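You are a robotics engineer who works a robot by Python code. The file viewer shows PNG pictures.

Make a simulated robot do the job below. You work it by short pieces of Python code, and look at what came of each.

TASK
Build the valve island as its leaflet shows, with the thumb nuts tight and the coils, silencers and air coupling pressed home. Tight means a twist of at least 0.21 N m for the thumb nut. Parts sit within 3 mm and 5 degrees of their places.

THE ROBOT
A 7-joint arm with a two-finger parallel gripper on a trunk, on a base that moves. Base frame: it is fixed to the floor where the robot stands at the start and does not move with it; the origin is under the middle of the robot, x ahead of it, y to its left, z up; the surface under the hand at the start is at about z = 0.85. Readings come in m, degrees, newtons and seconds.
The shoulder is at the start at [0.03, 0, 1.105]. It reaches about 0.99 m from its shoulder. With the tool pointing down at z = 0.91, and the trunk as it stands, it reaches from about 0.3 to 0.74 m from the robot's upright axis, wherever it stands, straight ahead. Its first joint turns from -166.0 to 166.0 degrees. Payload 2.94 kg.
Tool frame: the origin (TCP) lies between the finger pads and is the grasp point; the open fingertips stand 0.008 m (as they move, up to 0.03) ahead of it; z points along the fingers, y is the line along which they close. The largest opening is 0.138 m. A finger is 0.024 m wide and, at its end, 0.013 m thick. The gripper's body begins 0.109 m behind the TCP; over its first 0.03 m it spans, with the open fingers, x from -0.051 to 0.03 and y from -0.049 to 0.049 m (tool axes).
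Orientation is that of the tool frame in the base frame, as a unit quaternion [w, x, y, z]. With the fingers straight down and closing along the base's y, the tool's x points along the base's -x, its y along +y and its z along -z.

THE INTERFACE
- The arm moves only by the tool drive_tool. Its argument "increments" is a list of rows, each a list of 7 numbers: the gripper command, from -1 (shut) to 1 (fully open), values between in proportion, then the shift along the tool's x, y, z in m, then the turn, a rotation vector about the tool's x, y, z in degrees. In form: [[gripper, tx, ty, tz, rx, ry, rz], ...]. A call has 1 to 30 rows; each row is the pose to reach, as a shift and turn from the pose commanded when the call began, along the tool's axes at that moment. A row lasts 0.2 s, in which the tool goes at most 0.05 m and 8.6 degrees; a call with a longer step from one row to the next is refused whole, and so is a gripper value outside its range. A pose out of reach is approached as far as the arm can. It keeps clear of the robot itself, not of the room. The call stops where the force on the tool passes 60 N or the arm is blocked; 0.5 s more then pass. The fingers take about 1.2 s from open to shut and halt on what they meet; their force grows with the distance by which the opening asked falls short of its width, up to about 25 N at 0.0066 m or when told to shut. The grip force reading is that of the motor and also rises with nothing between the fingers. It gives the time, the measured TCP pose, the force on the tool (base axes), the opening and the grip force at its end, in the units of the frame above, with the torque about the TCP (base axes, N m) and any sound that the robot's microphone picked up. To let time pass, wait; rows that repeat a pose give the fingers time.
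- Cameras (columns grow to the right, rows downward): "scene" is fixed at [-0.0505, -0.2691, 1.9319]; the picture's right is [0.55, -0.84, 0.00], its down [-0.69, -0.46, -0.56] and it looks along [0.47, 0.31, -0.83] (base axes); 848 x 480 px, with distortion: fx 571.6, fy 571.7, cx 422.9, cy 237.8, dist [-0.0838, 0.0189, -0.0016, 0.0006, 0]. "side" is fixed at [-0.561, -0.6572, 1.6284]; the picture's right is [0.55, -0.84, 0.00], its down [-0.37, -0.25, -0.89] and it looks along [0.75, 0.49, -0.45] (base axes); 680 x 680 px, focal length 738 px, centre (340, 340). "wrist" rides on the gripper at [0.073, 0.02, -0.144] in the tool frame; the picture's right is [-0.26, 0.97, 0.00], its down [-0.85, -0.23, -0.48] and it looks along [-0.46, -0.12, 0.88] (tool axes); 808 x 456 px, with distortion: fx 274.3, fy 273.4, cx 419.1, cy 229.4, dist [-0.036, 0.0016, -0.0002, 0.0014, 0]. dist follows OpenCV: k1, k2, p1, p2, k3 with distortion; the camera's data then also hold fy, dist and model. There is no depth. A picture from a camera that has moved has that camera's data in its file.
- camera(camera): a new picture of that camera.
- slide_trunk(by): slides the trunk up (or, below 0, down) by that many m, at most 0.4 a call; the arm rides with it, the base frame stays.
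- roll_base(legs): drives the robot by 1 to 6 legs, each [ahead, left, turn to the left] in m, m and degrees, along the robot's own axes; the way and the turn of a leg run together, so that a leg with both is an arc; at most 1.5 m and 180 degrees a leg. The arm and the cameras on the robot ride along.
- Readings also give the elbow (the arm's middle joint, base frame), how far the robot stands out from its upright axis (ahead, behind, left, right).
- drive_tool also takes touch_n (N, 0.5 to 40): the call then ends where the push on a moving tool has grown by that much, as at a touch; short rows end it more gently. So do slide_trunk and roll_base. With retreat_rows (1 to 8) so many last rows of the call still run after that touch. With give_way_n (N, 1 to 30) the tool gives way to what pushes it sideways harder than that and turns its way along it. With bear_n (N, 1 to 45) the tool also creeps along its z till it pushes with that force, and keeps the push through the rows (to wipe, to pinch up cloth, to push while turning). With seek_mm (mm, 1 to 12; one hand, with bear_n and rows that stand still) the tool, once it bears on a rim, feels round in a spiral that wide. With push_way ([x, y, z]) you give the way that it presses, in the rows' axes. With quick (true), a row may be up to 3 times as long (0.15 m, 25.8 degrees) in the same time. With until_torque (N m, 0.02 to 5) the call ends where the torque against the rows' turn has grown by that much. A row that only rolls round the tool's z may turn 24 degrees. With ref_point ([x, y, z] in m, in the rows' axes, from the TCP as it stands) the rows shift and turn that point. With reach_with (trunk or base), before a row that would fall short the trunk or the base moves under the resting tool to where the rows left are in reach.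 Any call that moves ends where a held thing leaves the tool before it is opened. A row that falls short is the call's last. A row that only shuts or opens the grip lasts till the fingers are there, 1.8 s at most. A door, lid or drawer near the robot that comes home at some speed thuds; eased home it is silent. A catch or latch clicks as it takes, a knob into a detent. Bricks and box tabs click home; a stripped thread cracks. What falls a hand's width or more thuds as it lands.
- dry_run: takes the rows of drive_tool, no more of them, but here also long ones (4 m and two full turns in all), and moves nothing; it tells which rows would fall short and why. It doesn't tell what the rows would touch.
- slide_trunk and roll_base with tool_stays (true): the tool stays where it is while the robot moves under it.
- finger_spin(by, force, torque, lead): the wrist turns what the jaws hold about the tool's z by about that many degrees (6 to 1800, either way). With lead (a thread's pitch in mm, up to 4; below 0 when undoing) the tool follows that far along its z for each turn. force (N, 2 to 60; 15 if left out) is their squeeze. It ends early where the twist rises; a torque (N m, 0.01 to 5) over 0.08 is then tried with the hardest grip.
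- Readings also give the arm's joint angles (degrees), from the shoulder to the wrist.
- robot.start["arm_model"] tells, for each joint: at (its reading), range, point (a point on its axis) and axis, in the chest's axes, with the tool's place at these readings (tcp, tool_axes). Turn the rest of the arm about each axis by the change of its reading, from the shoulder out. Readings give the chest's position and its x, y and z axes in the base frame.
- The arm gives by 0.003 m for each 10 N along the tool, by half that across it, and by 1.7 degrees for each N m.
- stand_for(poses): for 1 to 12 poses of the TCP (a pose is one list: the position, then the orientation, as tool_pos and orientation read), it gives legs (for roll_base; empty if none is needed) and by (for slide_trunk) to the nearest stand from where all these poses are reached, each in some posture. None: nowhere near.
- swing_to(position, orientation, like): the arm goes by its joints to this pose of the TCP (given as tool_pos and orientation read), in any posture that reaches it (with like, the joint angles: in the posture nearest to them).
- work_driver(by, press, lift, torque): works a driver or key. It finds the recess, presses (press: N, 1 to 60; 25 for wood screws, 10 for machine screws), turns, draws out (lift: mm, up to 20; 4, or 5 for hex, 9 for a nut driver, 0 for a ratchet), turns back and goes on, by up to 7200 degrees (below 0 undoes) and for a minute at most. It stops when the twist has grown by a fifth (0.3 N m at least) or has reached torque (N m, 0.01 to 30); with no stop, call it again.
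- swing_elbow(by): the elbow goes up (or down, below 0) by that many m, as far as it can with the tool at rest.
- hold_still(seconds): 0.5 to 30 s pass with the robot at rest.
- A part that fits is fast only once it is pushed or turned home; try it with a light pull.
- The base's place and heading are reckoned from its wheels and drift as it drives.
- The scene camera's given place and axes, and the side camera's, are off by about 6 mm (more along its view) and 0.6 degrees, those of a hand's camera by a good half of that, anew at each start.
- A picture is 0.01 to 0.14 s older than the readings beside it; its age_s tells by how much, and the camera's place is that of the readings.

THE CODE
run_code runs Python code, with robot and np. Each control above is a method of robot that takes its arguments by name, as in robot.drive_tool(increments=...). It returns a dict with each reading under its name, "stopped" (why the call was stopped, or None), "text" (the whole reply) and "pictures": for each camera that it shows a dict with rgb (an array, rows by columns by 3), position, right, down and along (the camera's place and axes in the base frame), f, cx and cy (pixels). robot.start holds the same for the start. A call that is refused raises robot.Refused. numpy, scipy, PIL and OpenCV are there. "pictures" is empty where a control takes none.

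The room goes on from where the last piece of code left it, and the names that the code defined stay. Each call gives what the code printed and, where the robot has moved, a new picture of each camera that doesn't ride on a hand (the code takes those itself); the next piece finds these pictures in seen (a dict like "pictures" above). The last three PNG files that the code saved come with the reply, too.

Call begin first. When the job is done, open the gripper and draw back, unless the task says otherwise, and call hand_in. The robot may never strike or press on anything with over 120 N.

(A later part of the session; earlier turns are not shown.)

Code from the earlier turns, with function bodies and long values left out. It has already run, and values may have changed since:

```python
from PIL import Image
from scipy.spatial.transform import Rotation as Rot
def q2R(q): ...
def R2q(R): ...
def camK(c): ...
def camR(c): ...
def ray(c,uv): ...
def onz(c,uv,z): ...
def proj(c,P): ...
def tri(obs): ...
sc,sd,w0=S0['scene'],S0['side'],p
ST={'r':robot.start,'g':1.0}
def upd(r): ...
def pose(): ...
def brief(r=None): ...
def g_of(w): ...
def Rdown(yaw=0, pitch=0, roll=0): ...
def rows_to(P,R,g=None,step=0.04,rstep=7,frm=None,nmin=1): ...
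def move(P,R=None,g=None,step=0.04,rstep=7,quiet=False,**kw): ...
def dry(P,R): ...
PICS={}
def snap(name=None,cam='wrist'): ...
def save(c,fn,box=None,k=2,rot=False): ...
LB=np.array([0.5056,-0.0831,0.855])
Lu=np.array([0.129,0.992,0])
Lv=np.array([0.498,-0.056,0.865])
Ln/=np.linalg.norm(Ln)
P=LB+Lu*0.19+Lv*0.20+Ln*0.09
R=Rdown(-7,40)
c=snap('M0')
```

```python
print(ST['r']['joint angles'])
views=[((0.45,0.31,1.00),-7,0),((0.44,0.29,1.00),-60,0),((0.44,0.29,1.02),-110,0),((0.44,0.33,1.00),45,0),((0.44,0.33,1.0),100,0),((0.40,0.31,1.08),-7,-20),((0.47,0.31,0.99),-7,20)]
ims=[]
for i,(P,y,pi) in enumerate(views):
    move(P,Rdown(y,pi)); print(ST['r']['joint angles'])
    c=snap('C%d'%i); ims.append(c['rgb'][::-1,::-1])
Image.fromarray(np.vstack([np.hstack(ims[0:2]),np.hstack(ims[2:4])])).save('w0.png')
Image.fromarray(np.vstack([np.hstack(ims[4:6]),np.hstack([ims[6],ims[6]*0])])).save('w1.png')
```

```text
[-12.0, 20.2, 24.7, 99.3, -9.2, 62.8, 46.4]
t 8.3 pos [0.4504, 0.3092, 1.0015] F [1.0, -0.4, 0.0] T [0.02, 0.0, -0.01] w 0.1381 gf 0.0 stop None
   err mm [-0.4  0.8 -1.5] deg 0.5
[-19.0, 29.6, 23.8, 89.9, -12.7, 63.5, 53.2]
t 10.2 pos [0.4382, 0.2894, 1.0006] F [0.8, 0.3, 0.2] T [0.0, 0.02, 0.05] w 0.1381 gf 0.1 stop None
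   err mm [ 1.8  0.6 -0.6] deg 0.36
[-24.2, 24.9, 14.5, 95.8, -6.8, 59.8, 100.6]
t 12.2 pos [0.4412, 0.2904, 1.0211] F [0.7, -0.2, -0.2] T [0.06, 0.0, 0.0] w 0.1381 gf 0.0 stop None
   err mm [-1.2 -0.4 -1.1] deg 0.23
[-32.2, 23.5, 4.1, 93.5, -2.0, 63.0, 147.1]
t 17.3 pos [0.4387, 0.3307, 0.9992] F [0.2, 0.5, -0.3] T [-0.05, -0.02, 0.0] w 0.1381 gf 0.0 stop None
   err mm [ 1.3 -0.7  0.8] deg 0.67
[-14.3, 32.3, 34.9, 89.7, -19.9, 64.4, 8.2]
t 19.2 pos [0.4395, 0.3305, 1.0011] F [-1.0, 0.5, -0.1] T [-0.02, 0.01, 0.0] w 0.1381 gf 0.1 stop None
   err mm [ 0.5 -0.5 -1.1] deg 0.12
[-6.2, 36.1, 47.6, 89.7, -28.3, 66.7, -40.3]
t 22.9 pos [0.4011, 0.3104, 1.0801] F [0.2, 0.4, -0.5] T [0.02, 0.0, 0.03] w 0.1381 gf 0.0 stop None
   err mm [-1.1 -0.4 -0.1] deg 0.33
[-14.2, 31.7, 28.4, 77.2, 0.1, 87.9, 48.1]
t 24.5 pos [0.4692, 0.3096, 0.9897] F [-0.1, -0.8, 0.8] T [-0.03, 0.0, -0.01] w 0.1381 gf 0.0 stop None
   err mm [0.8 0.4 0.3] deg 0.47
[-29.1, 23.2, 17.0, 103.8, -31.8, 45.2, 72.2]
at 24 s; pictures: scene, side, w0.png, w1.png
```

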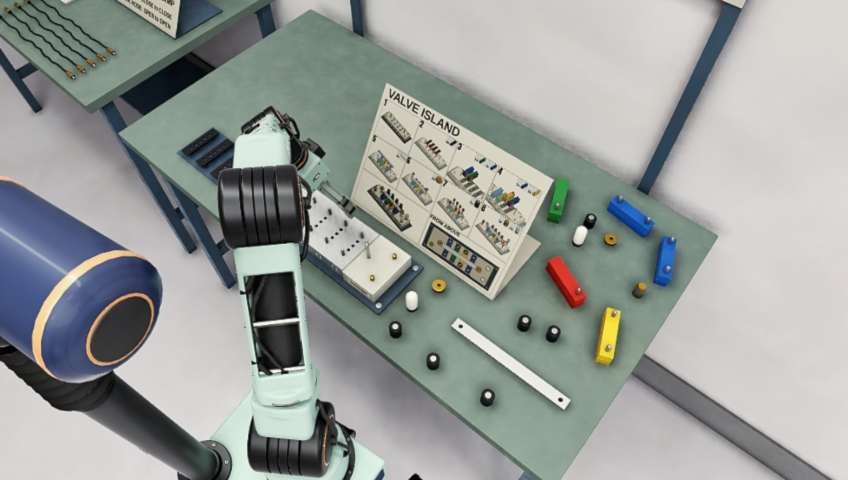

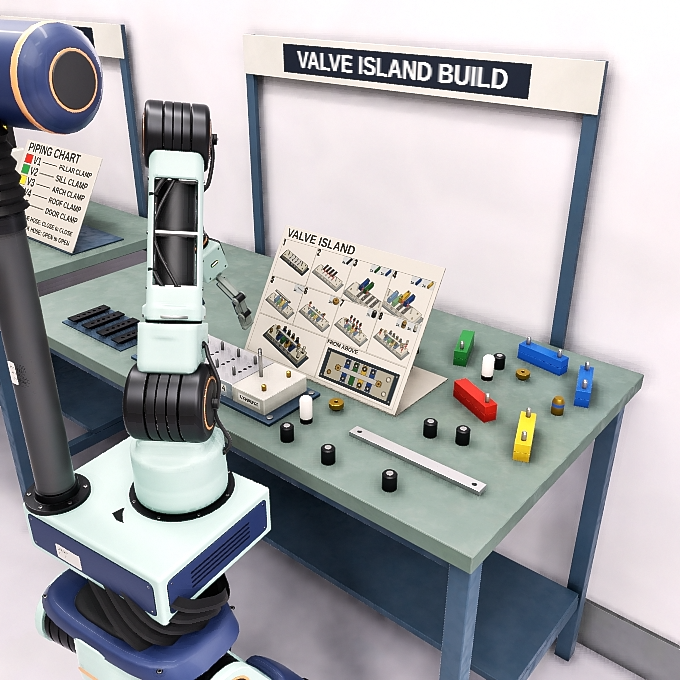

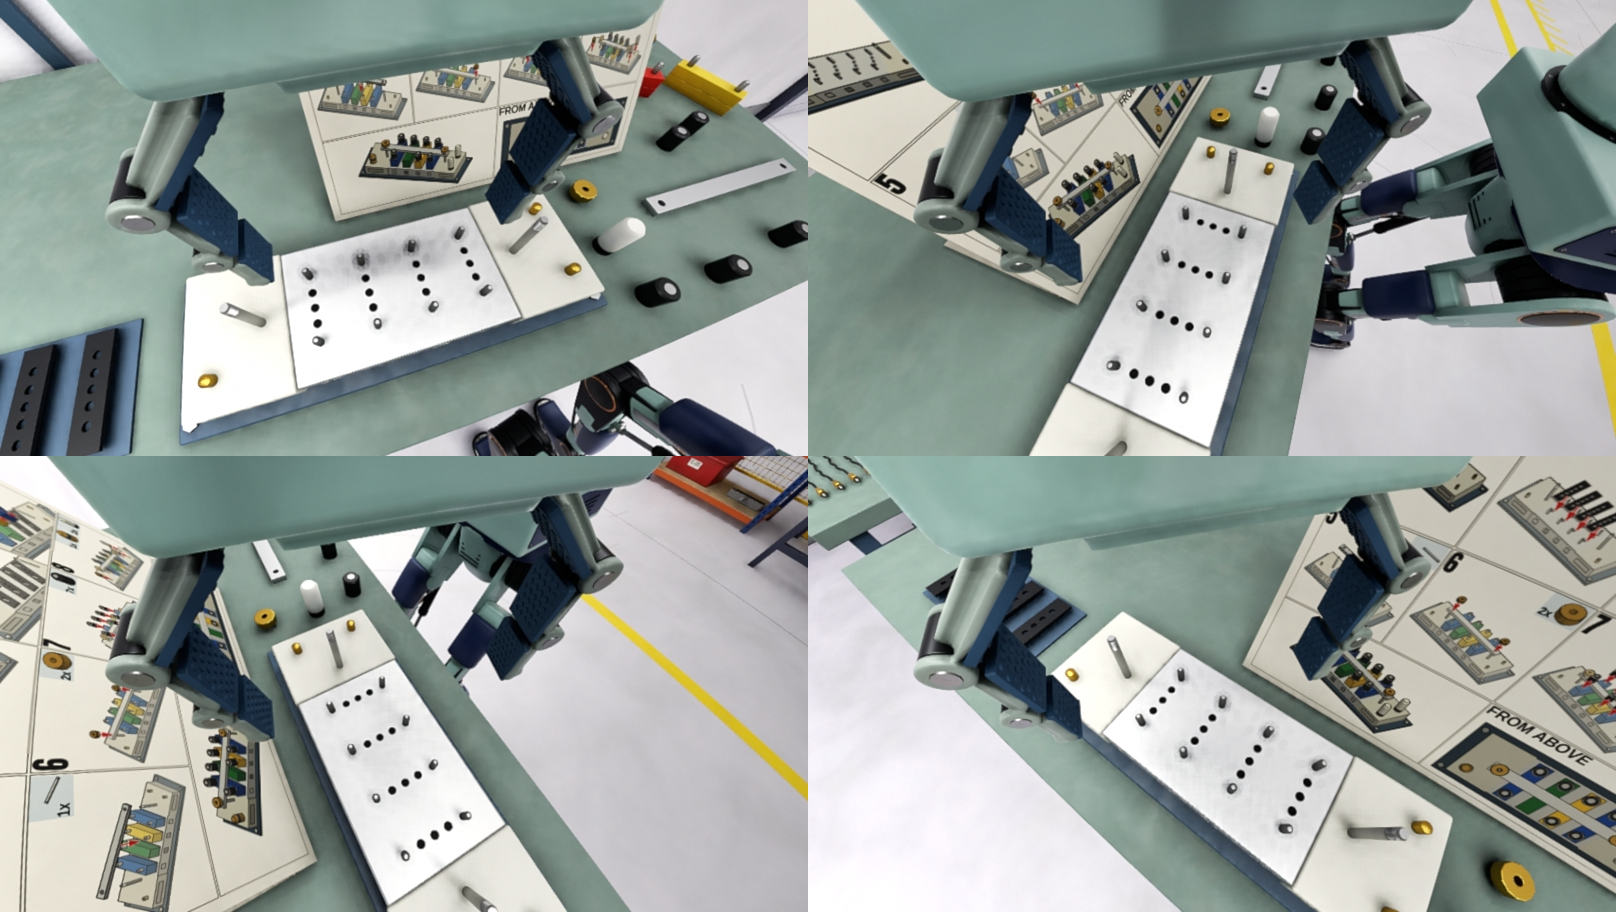

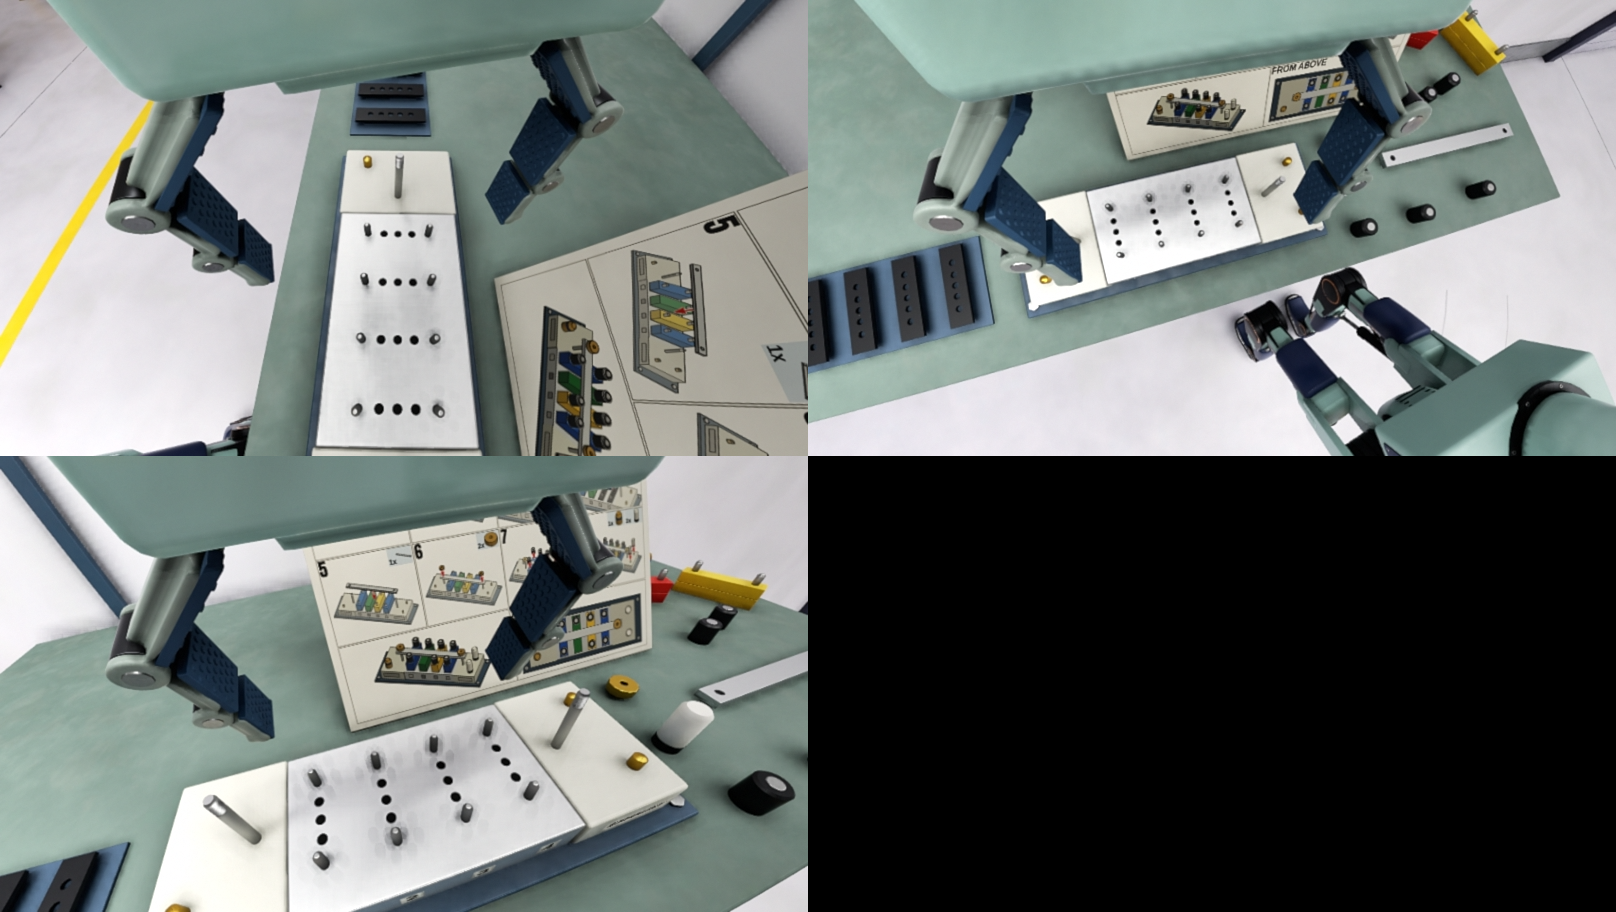

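```python
from scipy.optimize import least_squares
from scipy import ndimage as ndi
def dark_blobs(c,th=60,amin=6,amax=260):
    g=c['rgb'].astype(float).mean(2)
    m=g<th+40
    lab,n=ndi.label(m); out=[]
    for i,s in enumerate(ndi.find_objects(lab)):
        a=(lab[s]==i+1).sum()
        if a<amin or a>amax: continue
        y0,y1,x0,x1=max(s[0].start-2,0),s[0].stop+2,max(s[1].start-2,0),s[1].stop+2
        sub=g[y0:y1,x0:x1]; mk=ndi.binary_dilation(lab[y0:y1,x0:x1]==i+1,iterations=2)
        if sub.min()>th: continue
        bg=np.percentile(sub,90)
        if bg<140: continue
        w=np.clip((bg*0.85-sub)/(bg*0.85-sub.min()),0,0.8)*mk
        yy,xx=np.mgrid[y0:y0+sub.shape[0],x0:x0+sub.shape[1]]
        out.append(((w*xx).sum()/w.sum(),(w*yy).sum()/w.sum(),a))
    return np.array(out)
# rough triangulation of holes (rotated picture coords -> raw)
def raw(u,v): return (807-u,455-v)
print(tri([(PICS['C0'],raw(315,308)),(PICS['C1'],raw(1150-808,381)),(PICS['C4'],raw(398,234))]))
print(tri([(PICS['C0'],raw(470,263)),(PICS['C1'],raw(1213-808,226)),(PICS['C4'],raw(397,409))]))
print(tri([(PICS['C0'],raw(313,292)),(PICS['C1'],raw(1134-808,374)),(PICS['C4'],raw(412,234))]))
c=PICS['C0']; tp,tR=c['tool']
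print(tR.T@(c['position']-tp), tR.T@camR(c))
c=PICS['C3']; tp,tR=c['tool']
print(tR.T@(c['position']-tp), tR.T@camR(c))
```

```text
(array([0.4558, 0.3784, 0.8897]), [array([1.9, 1. ]), array([0.4, 0.6]), array([ 1.7, -1.2])])
(array([0.4389, 0.2255, 0.8923]), [array([2.1, 1. ]), array([-0.2,  0.2]), array([ 1.8, -1.8])])
(array([0.4703, 0.3764, 0.891 ]), [array([2.4, 0.6]), array([0.3, 1.3]), array([ 1.5, -1.2])])
[ 0.0719  0.0175 -0.1447] [[-0.2633 -0.8493 -0.4575]
 [ 0.9647 -0.2314 -0.1258]
 [ 0.0011 -0.4744  0.8803]]
[ 0.0738  0.0193 -0.1444] [[-0.2637 -0.8481 -0.4595]
 [ 0.9646 -0.2316 -0.1262]
 [ 0.0007 -0.4765  0.8791]]
at 24 s; pictures: none, as the robot has not moved
```

```python
for k,c in PICS.items():
    tp,tR=c['tool']; print(k,tR.T@(c['position']-tp), Rot.from_matrix((tR.T@camR(c))@(PICS['C0']['tool'][1].T@camR(PICS['C0'])).T).as_rotvec(degrees=True),c['age_s'])
r=robot.camera(camera='wrist'); print({k:v for k,v in r.items() if k!='pictures'}); print(r['pictures']['wrist']['position'],PICS['C6']['position'])
print(ST['r']['tool_pos'],ST['r']['orientation'])
for i in range(3):
    r=upd(robot.hold_still(seconds=0.5)); print(r['tool_pos'],r['orientation'],r['chest position'],r['robot x, y, heading'])
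    c=snap(); tp,tR=c['tool']; print('  ',c['position'],tR.T@(c['position']-tp))
```

```text
L1 [ 0.073   0.0179 -0.1439] [-0.1507 -0.2481 -0.1003] 0.055
L2_0 [ 0.074   0.0196 -0.145 ] [ 0.0094 -0.0746 -0.2178] 0.043
L2_1 [ 0.0725  0.0199 -0.144 ] [ 0.064   0.0147 -0.0936] 0.031
M0 [ 0.0723  0.0184 -0.1455] [-0.1197  0.0655 -0.2337] 0.025
C0 [ 0.0719  0.0175 -0.1447] [ 0.  0. -0.] 0.029
C1 [ 0.0711  0.0212 -0.1457] [ 0.004  -0.0049 -0.262 ] 0.053
C2 [ 0.0704  0.0187 -0.1444] [-0.0661 -0.0444 -0.1072] 0.028
C3 [ 0.0738  0.0193 -0.1444] [ 0.0155 -0.1338  0.0206] 0.032
C4 [ 0.0748  0.0178 -0.1439] [ 0.0409  0.0907 -0.07  ] 0.056
C5 [ 0.0714  0.02   -0.1443] [ 0.0008 -0.2713  0.0485] 0.055
C6 [ 0.073   0.0191 -0.1447] [ 0.0707 -0.2038 -0.1855] 0.028
{'stopped': None, 'text': 'taken', 'taken': ''}
[0.3544 0.3424 1.101 ] [0.3544 0.3424 1.101 ]
[0.4692, 0.3096, 0.9897] [0.173, 0.062, 0.983, -0.007]
[0.4691, 0.3096, 0.9898] [0.173, 0.062, 0.983, -0.008] [-0.0003, 0.0009, 1.1045] [0.0023, -0.0008, -0.0]
   [0.3544 0.3423 1.101 ] [ 0.0729  0.0188 -0.1446]
[0.4691, 0.3096, 0.9898] [0.173, 0.062, 0.983, -0.008] [-0.0003, 0.0009, 1.1045] [0.0023, -0.0008, -0.0]
   [0.3544 0.3424 1.101 ] [ 0.0729  0.0189 -0.1446]
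[0.4691, 0.3096, 0.9898] [0.173, 0.062, 0.983, -0.008] [-0.0003, 0.0009, 1.1045] [0.0023, -0.0008, -0.0]
   [0.3544 0.3424 1.101 ] [ 0.0729  0.0189 -0.1446]
at 26 s; pictures: scene, side
```

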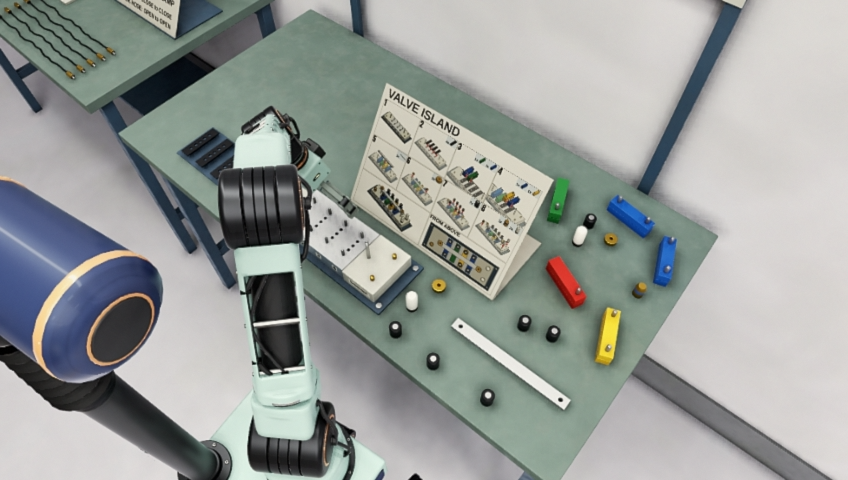

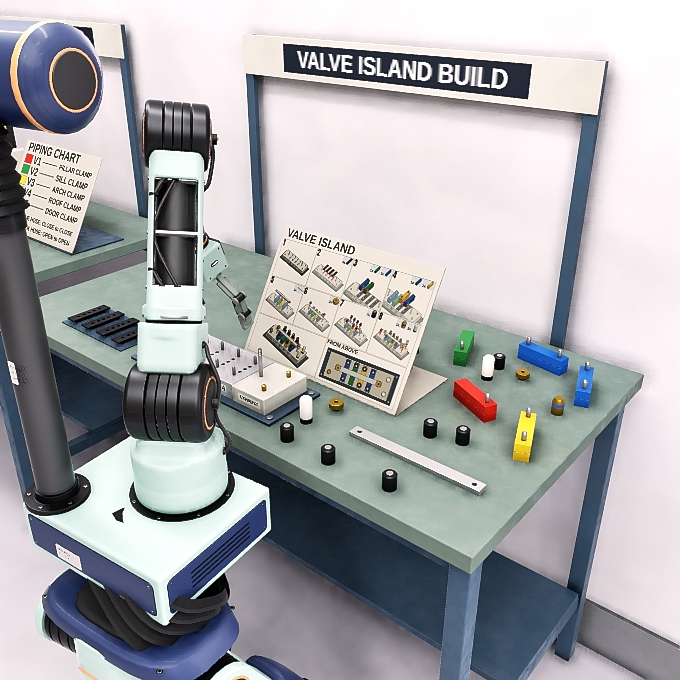

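```python
def Rz(a): return Rot.from_euler('z',a,degrees=True).as_matrix()
def holes(m):
    x,y,z,yaw,pv,ph=m
    L=np.array([[j*ph,(1.5-i)*pv,0] for i in range(4) for j in (-1,0,1)])
    return L@Rz(yaw).T+np.array([x,y,z])
m0=[0.4475,0.302,0.891,-6.3,0.0513,0.0145]
obs={}
for k in ['M0']+['C%d'%i for i in range(7)]:
    c=PICS[k]; b=dark_blobs(c); uv=proj(c,holes(m0)); o=[]
    for j,u in enumerate(uv):
        d=np.linalg.norm(b[:,:2]-u,axis=1); i=d.argmin()
        if d[i]<5: o.append((j,b[i,0],b[i,1]))
    obs[k]=np.array(o); print(k,len(o))
def corr(c,e):
    d=dict(c); Rc=camR(c); Rn=Rc@Rot.from_rotvec(e[3:6],degrees=True).as_matrix()
    d['position']=np.array(c['position'])+Rc@e[:3]; d['right'],d['down'],d['along']=Rn.T; return d
tcm=np.mean([c['tool'][1].T@(c['position']-c['tool'][0]) for c in PICS.values()],0)
Rcm=Rot.from_matrix([c['tool'][1].T@camR(c) for c in PICS.values()]).mean().as_matrix()
print(tcm,Rcm)
def fromtool(c):
    d=dict(c); tp,tR=c['tool']; d['position']=tp+tR@tcm; d['right'],d['down'],d['along']=(tR@Rcm).T; return d
for nm,f in (('cam',lambda c:c),('tool',fromtool)):
    def res(x):
        H=holes(x[:6]); return np.concatenate([(proj(corr(f(PICS[k]),x[6:]),H[o[:,0].astype(int)])-o[:,1:]).ravel() for k,o in obs.items()])
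    s=least_squares(res,np.r_[m0,np.zeros(6)],x_scale=[.001,.001,.001,.1,.001,.001]+[.001]*3+[.1]*3)
    print(nm,s.x,np.sqrt(np.mean(s.fun**2)))
    H=holes(s.x[:6])
    for k,o in obs.items():
        rr=proj(corr(f(PICS[k]),s.x[6:]),H[o[:,0].astype(int)])-o[:,1:]; print('  ',k,rr.mean(0),rr.std(0))
```

```text
M0 12
C0 12
C1 12
C2 12
C3 12
C4 12
C5 12
C6 12
[ 0.0726  0.019  -0.1446] [[-0.2615 -0.8492 -0.4588]
 [ 0.9652 -0.2298 -0.1247]
 [ 0.0005 -0.4755  0.8797]]
cam [ 0.4468  0.3027  0.8971 -6.5746  0.0503  0.0141  0.0016  0.0054  0.0001  0.9549 -0.3114  0.2922] 0.7867875546420315
   M0 [-0.1076 -0.1318] [0.1032 0.0771]
   C0 [1.623  0.6764] [0.0759 0.0868]
   C1 [-1.2065 -0.4854] [0.1716 0.2193]
   C2 [ 0.632  -0.8954] [0.1558 0.4545]
   C3 [-0.3924  0.2979] [0.1876 0.0909]
   C4 [1.1022 0.053 ] [0.1045 0.21  ]
   C5 [-0.7492  0.2522] [0.2141 0.1178]
   C6 [-0.9005  0.2669] [0.6467 0.0986]
tool [ 0.4461  0.3041  0.8938 -5.8826  0.051   0.0143  0.0027 -0.0018 -0.0022 -0.3222 -0.2414 -0.4656] 0.5890881405369292
   M0 [ 0.0794 -0.5346] [0.4666 0.1072]
   C0 [0.5391 0.9236] [0.1298 0.2538]
   C1 [ 0.5681 -0.3224] [0.1081 0.1657]
   C2 [-0.6367  0.8945] [0.1866 0.0453]
   C3 [ 0.6895 -0.31  ] [0.2134 0.0981]
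   C4 [-0.73   -0.5368] [0.128  0.1861]
   C5 [-0.6234  0.0316] [0.1385 0.2267]
   C6 [-0.0219 -0.0999] [0.3437 0.1019]
at 26 s; pictures: none, as the robot has not moved
```

```python
def mkcam(tp,tR,tc,Rc,base):
    d={k:base[k] for k in ('f','fy','cx','cy','dist','rgb') if k in base}
    d['position']=tp+tR@tc; d['right'],d['down'],d['along']=(tR@Rc).T; d['tool']=(tp,tR); return d
tc_nom=np.array([0.0727,0.0193,-0.1444]); Rc_nom=Rcm.copy()
def toolfromcam(c):
    tR=camR(c)@Rc_nom.T
    tR=Rot.from_matrix(tR).as_matrix()
    return np.array(c['position'])-tR@tc_nom,tR
def rv(v): return Rot.from_rotvec(v,degrees=True).as_matrix()
def lg(R): return Rot.from_matrix(R).as_rotvec(degrees=True)
keys=list(obs)
def res(x):
    H=holes(x[:6]); tc=tc_nom+x[6:9]; Rc=rv(x[9:12])@Rc_nom; out=[x[6:9]/0.003,x[9:12]/0.35]
    for i,k in enumerate(keys):
        c=PICS[k]; o=obs[k]; e=x[12+6*i:18+6*i]
        tp=c['tool'][0]+e[:3]; tR=rv(e[3:])@c['tool'][1]
        out+= [e[:3]/0.0007,e[3:]/0.12]
        out+= [(tp+tR@tc_nom-c['position'])/0.0007, lg(tR@Rc_nom@camR(c).T)/0.12]
        out.append(((proj(mkcam(tp,tR,tc,Rc,c),H[o[:,0].astype(int)])-o[:,1:])/0.12).ravel())
    return np.concatenate(out)
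x0=np.r_[m0,np.zeros(6+6*len(keys))]
s=least_squares(res,x0,x_scale=[.001,.001,.001,.1,.001,.001]+([.001]*3+[.1]*3)*(1+len(keys)))
cov=np.linalg.inv(s.jac.T@s.jac)
print(s.x[:12],'\n',np.sqrt(np.diag(cov))[:12],np.sqrt(np.mean(s.fun**2)))
print(s.x[12:].reshape(-1,6)*[1000,1000,1000,1,1,1])
print(s.fun[6:].reshape(len(keys),-1)[:,12:].std(1))
```

```text
[ 0.4463  0.3034  0.8958 -6.2437  0.0502  0.0141 -0.      0.      0.0005 -0.108  -0.0667  0.0256] 
 [0.0003 0.0002 0.0017 0.185  0.0003 0.0001 0.0006 0.0004 0.0011 0.0735 0.0873 0.1842] 0.5173549674786391
[[-0.4539  0.081   0.6089  0.1086  0.1035  0.066 ]
 [ 1.1338 -0.4783  0.3232  0.0652 -0.0234 -0.0354]
 [ 1.0289  0.0967  0.6686  0.0567  0.0702  0.0782]
 [-0.7175 -0.8551  0.6773  0.0394 -0.0375  0.0328]
 [-0.2768 -0.3398 -0.138   0.0309 -0.0378 -0.0766]
 [ 0.6656 -1.181  -0.6765 -0.0711  0.02   -0.0147]
 [ 0.6028 -0.5834 -0.3906 -0.1322 -0.0549 -0.1132]
 [-0.0053 -0.4491 -0.2219 -0.0952 -0.0657  0.0429]]
[0.3766 0.3381 0.3172 0.2838 0.4265 0.3037 0.4765 0.313 ]
at 26 s; pictures: none, as the robot has not moved
```

```python
TC=tc_nom+s.x[6:9]; RC=rv(s.x[9:12])@Rc_nom
MAN0=s.x[:6].copy()
def fuse(c):
    tp1,tR1=c['tool']
    Rr=Rot.from_matrix([tR1,camR(c)@Rc_nom.T]).mean().as_matrix()
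    tp=(tp1+np.array(c['position'])-Rr@tc_nom)/2
    return mkcam(tp,Rr,TC,RC,c)
def look(name=None):
    c=fuse(snap())
    if name: PICS[name]=c
    return c
move([0.42,0.25,1.15],Rdown(-7,0),quiet=True)
move([0.42,-0.12,1.15],Rdown(-7,0),quiet=True)
c=look('R0'); save(c,'w0.png',k=2,rot=True)
move([0.66,-0.25,1.10],Rdown(0,10),quiet=True)
c=look('R1'); save(c,'w1.png',k=2,rot=True)
print(ST['r']['joint angles'])
```

```text
[23.5, 47.1, 1.3, 41.5, 2.8, 82.4, -23.0]
at 32 s; pictures: scene, side, w0.png, w1.png
```

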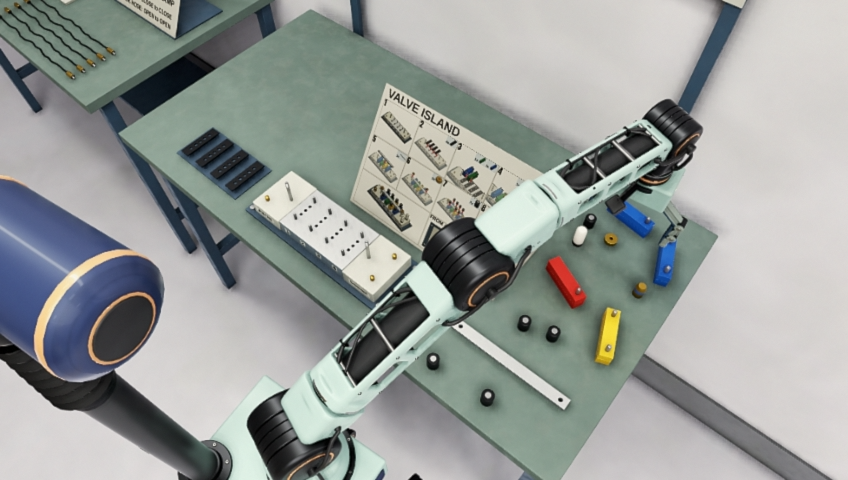

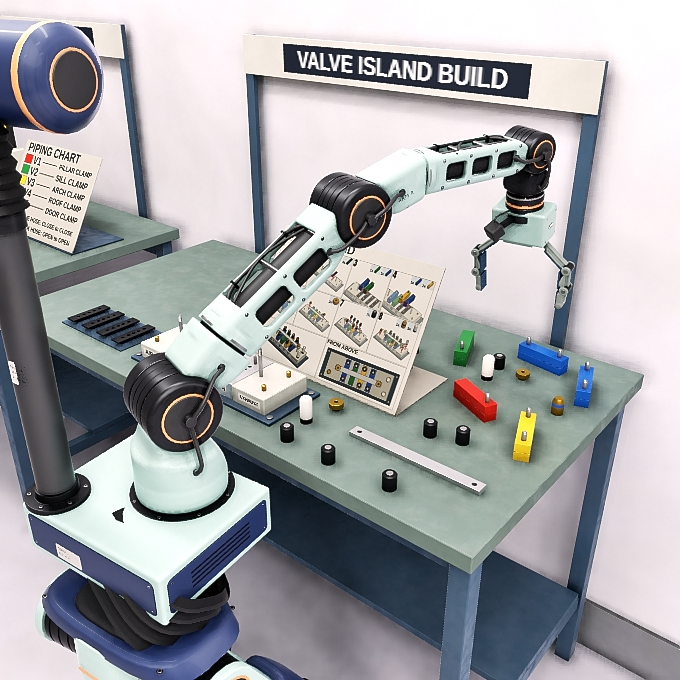

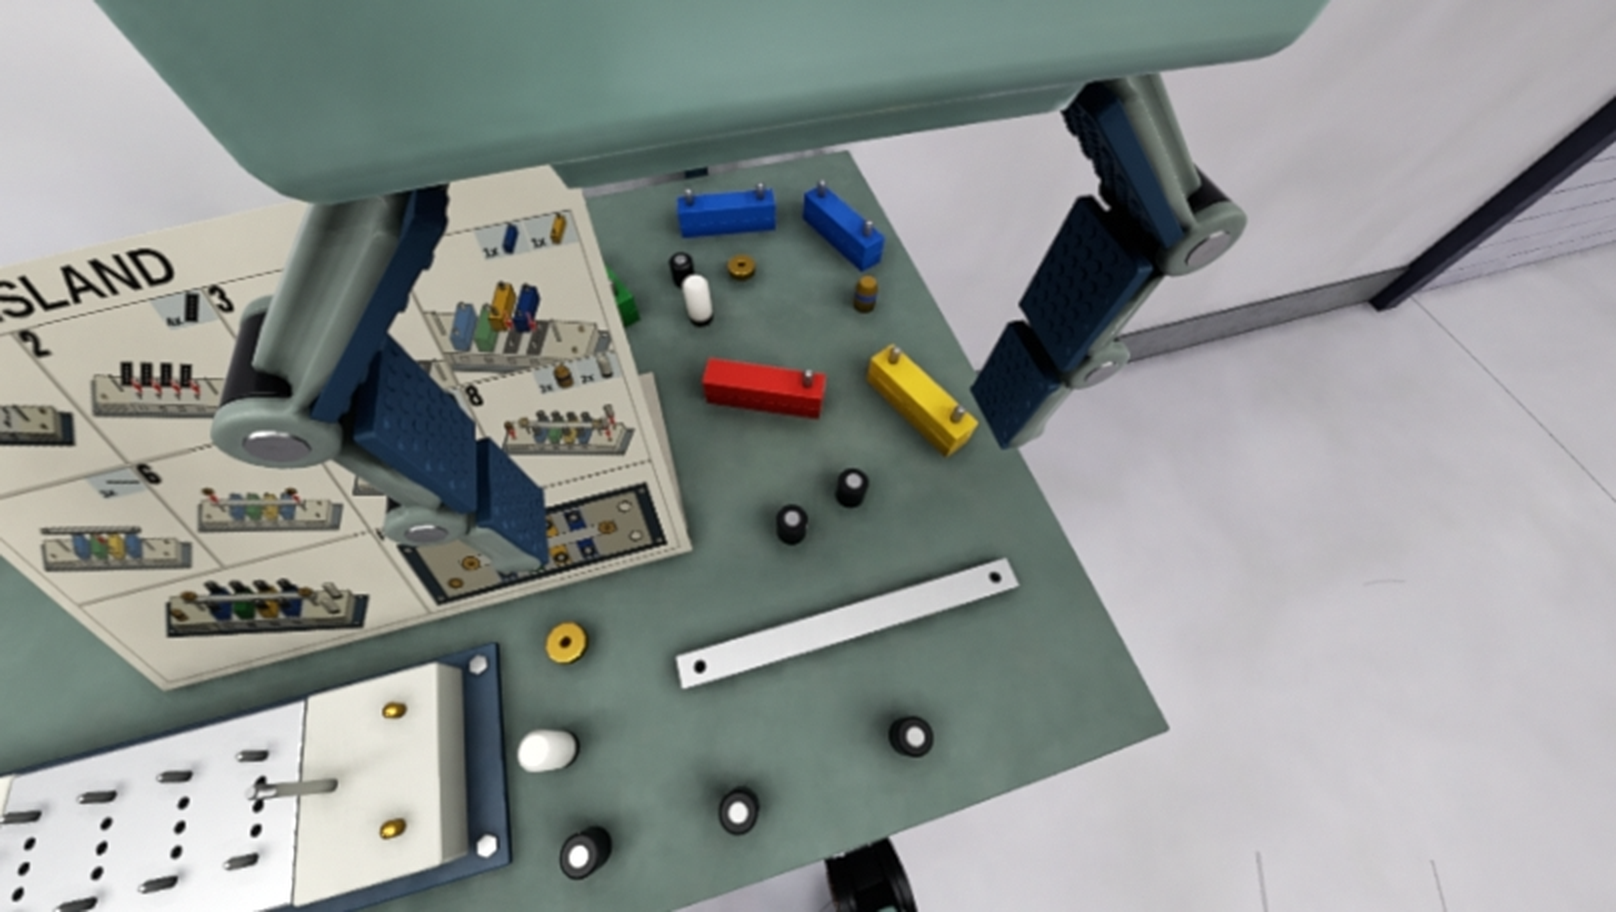

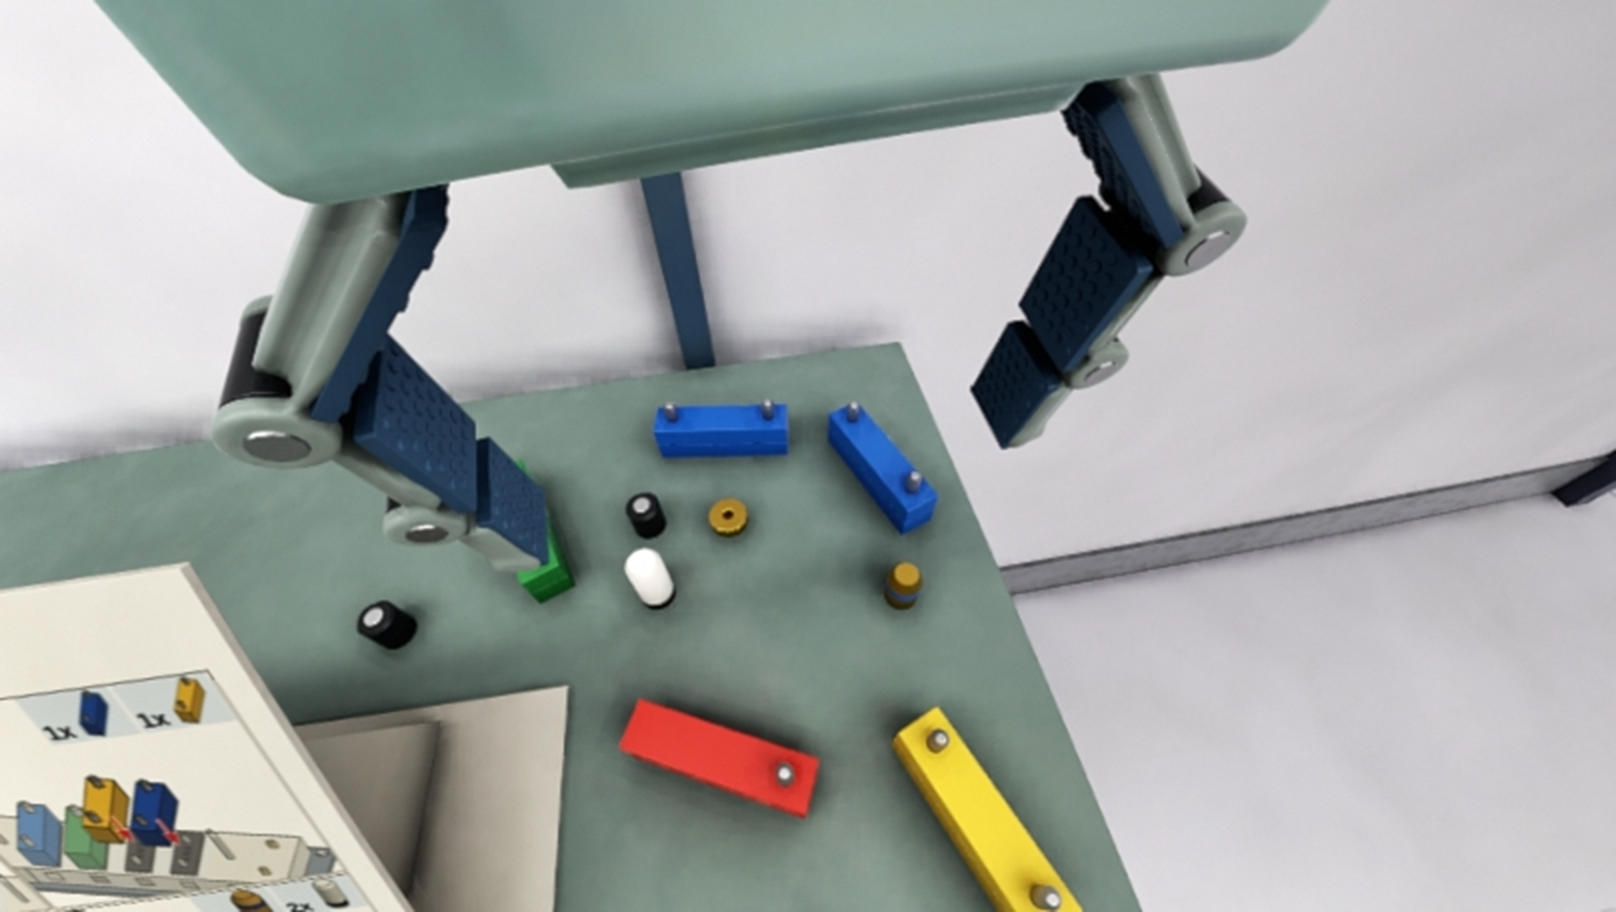

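```python
def rp(u,v,k=2): return (807-((u+.5)/k-.5),455-((v+.5)/k-.5))
R0_,R1_=PICS['R0'],PICS['R1']
for n,a,b in [('table far corner',(849,151),(900,343)),('blue1 stemL',(689,191),(670,406)),('blue1 stemR',(760,187),(767,403)),('blue2 far',(822,184),(853,407)),('blue2 near',(870,224),(914,477)),('coil6 top',(681,261),(642,506)),('nut2',(741,264),(728,514)),('red stem',(808,375),(785,773)),('yel far',(894,351),(937,739)),('yel near',(959,411),(1046,897)),('red c',(706,359),(640,700))]:
    print(n,tri([(R0_,rp(*a)),(R1_,rp(*b))]))
print('coil7',onz(R1_,rp(374,617),0.885))
print('near corner',onz(R0_,rp(1168,728),0.853),onz(R0_,rp(680,908),0.853))
print('leaflet foot',onz(R1_,rp(569,687),0.855),'top',tri([(R1_,rp(190,563)),(R0_,rp(552,166))]))
move([0.42,-0.10,1.17],Rdown(-7,0),quiet=True)
move([0.40,0.05,1.15],Rdown(-7,0))
print(ST['r']['joint angles'])
```

```text
table far corner (array([ 0.9542, -0.4475,  0.8505]), [array([0.1, 0. ]), array([-0.2, -0. ])])
blue1 stemL (array([ 0.8829, -0.2102,  0.9052]), [array([-0., -0.]), array([0., 0.])])
blue1 stemR (array([ 0.8688, -0.2879,  0.8981]), [array([0.2, 0.1]), array([-0.3, -0.2])])
blue2 far (array([ 0.8397, -0.3513,  0.9035]), [array([0., 0.]), array([-0., -0.])])
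blue2 near (array([ 0.764 , -0.3719,  0.9005]), [array([0.4, 0. ]), array([-0.6, -0.1])])
coil6 top (array([ 0.8103, -0.1736,  0.88  ]), [array([0.1, 0.1]), array([-0.2, -0.1])])
nut2 (array([ 0.7924, -0.235 ,  0.8688]), [array([-0.1, -0. ]), array([0.1, 0.1])])
red stem (array([ 0.6073, -0.2307,  0.9016]), [array([-0.1, -0. ]), array([0.1, 0.1])])
yel far (array([ 0.6007, -0.313 ,  0.9036]), [array([-0.1,  0. ]), array([0.1, 0. ])])
yel near (array([ 0.5239, -0.3348,  0.9009]), [array([ 0.3, -0. ]), array([-0.6, -0.1])])
red c (array([ 0.6701, -0.1563,  0.8854]), [array([-0.8, -0.3]), array([1.2, 0.6])])
coil7 [0.7692 0.0135 0.885 ]
near corner [ 0.2443 -0.365   0.853 ] [0.2835 0.0009 0.853 ]
leaflet foot [ 0.6989 -0.106   0.855 ] top (array([ 0.6686, -0.0872,  1.1037]), [array([-1.2, -1. ]), array([0.5, 0.6])])
t 35.0 pos [0.4008, 0.0514, 1.1536] F [-0.4, -0.2, 0.3] T [0.03, 0.02, 0.0] w 0.1381 gf 0.0 stop None
   err mm [-0.8 -1.4 -3.6] deg 0.2
[4.1, -1.6, 11.9, 103.8, 0.1, 77.8, 14.8]
at 35 s; pictures: scene, side
```

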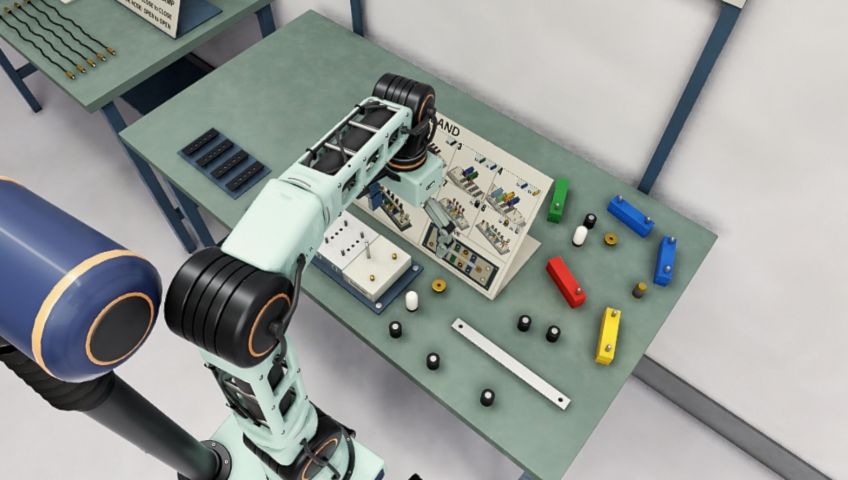

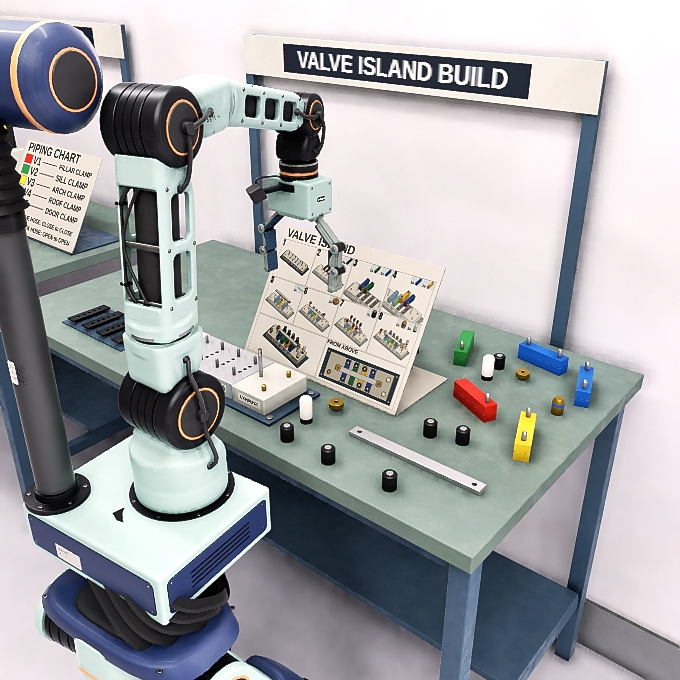

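```python
r=upd(robot.roll_base(legs=[[0.0,0.46,0]])); print(r['text'])
```

```text
time_s: 39.5
tool_pos: [0.3993, 0.5121, 1.1524]
orientation: [0.0, 0.057, 0.998, 0.0]
wrist_force: [-0.4, -0.2, -0.1]
wrist_torque: [0.03, 0.0, 0.01]
gripper_width: 0.1381
grasp_force: 0.0
joint angles: [4.2, -1.6, 11.7, 103.9, 0.3, 77.7, 14.5]
elbow: [0.0482, 0.4628, 1.4672]
trunk travel left (down, up): [-0.325, 0.129]
robot x, y, heading: [-0.0032, 0.4569, 0.3]
stands out: [0.453, 0.283, 0.283, 0.283]
chest position: [-0.0006, 0.4573, 1.1047]
chest axes: [[1.0, 0.0073, 0.0], [-0.0073, 1.0, 0.0003], [0.0, -0.0003, 1.0]]
at 40 s; pictures: scene, side
```

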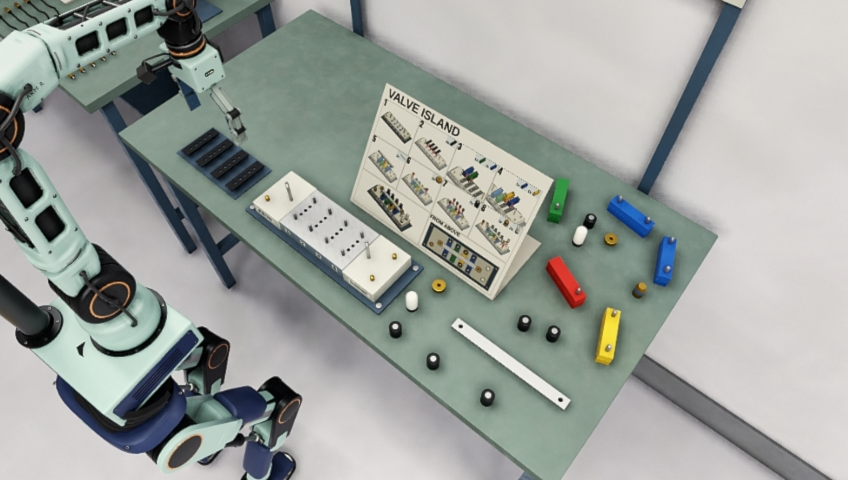

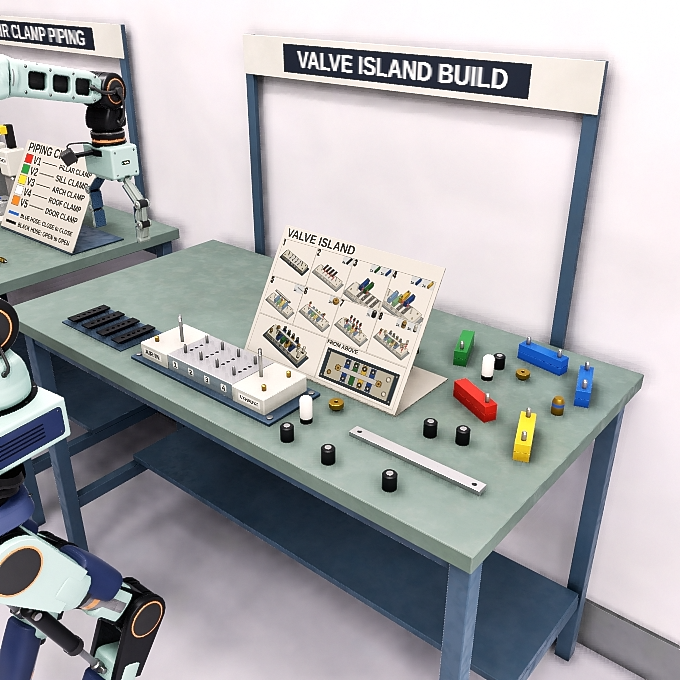

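```python
CUR=[*pose()]
def setcur(p,R): CUR[0]=np.array(p,float); CUR[1]=np.array(R)
def blend(w):
    p1,R1=pose()
    d=p1-CUR[0]; a=lg(R1@CUR[1].T)
    if np.linalg.norm(d)>0.0045 or np.linalg.norm(a)>1.2: w=1
    setcur(CUR[0]+w*d, rv(w*a)@CUR[1]); return d,a
LOG=[]
def drive(rows,**kw):
    r=upd(robot.drive_tool(increments=rows,**kw)); LOG.append(r['text'])
    ST['g']=rows[-1][0]
    return r
STD={'time_s','tool_pos','orientation','wrist_force','wrist_torque','gripper_width','grasp_force','joint angles','elbow','trunk travel left (down, up)','robot x, y, heading','stands out','chest position','chest axes','pictures','text','stopped'}
def brief(r=None):
    r=r or ST['r']
    print('t',r['time_s'],'pos',r['tool_pos'],'F',r['wrist_force'],'T',r['wrist_torque'],'w',r['gripper_width'],'gf',r['grasp_force'],'stop',r['stopped'],{k:v for k,v in r.items() if k not in STD})
def move(P,R=None,g=None,step=0.04,rstep=7,quiet=True,w=None,**kw):
    P=np.array(P,float)
    if R is None: R=CUR[1]
    if g is not None: ST['g']=g
    dist=np.linalg.norm(P-CUR[0])+0.002*np.linalg.norm(lg(R@CUR[1].T))
    while True:
        rows=rows_to(P,R,None,step,rstep,frm=tuple(CUR))
        last=len(rows)<=30; rows=rows[:30]
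        r=drive(rows,**kw)
        if r['stopped']:
            setcur(*pose()); brief(r); return r
        setcur(CUR[0]+CUR[1]@np.array(rows[-1][1:4]),CUR[1]@rv(rows[-1][4:7]))
        if last: break
    d,a=blend((0.4 if dist>0.12 else 0.0) if w is None else w)
    if not quiet or np.linalg.norm(d)>0.0045 or set(r)-STD: brief(r); print('   reading-cmd mm',np.round(d*1000,1),'deg',np.round(a,2))
    return r
def rel(d,**kw): return move(CUR[0]+np.array(d,float),**kw)
def grip(w=None,g=None,n=1):
    g=g_of(w) if g is None else g
    r=drive([[float(g),0,0,0,0,0,0]]*n); return r
def look(name=None):
    c0=snap(); c=mkcam(CUR[0].copy(),CUR[1].copy(),TC,RC,c0); c['fused']=fuse(c0)['tool']
    if name: PICS[name]=c
    return c
def dry(P,R):
    return robot.dry_run(increments=rows_to(P,R,None,0.1,20,frm=tuple(CUR))[:30])['text']
move([0.47,0.66,0.97],Rdown(-6.3),quiet=False)
c=look('G0'); save(c,'w0.png',k=2,rot=True)
move([0.47,0.61,0.93],Rdown(-6.3,20),quiet=False)
c=look('G1'); save(c,'w1.png',k=2,rot=True)
```

```text
t 41.4 pos [0.4695, 0.6579, 0.9705] F [-1.8, 0.3, -0.3] T [0.0, -0.04, -0.01] w 0.1381 gf 0.0 stop None {"joints allow a turn about the tool's z of": [190.0, -250.0]}
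   reading-cmd mm [-0.5 -2.1  0.5] deg [-0.11  0.12 -0.24]
t 42.4 pos [0.4706, 0.6105, 0.9282] F [0.8, -0.9, 0.7] T [0.04, -0.02, -0.03] w 0.1381 gf 0.1 stop None {"joints allow a turn about the tool's z of": [200.0, -260.0]}
   reading-cmd mm [ 0.6  0.5 -1.8] deg [ 0.09 -0.08 -0.2 ]
at 42 s; pictures: scene, side, w0.png, w1.png
```

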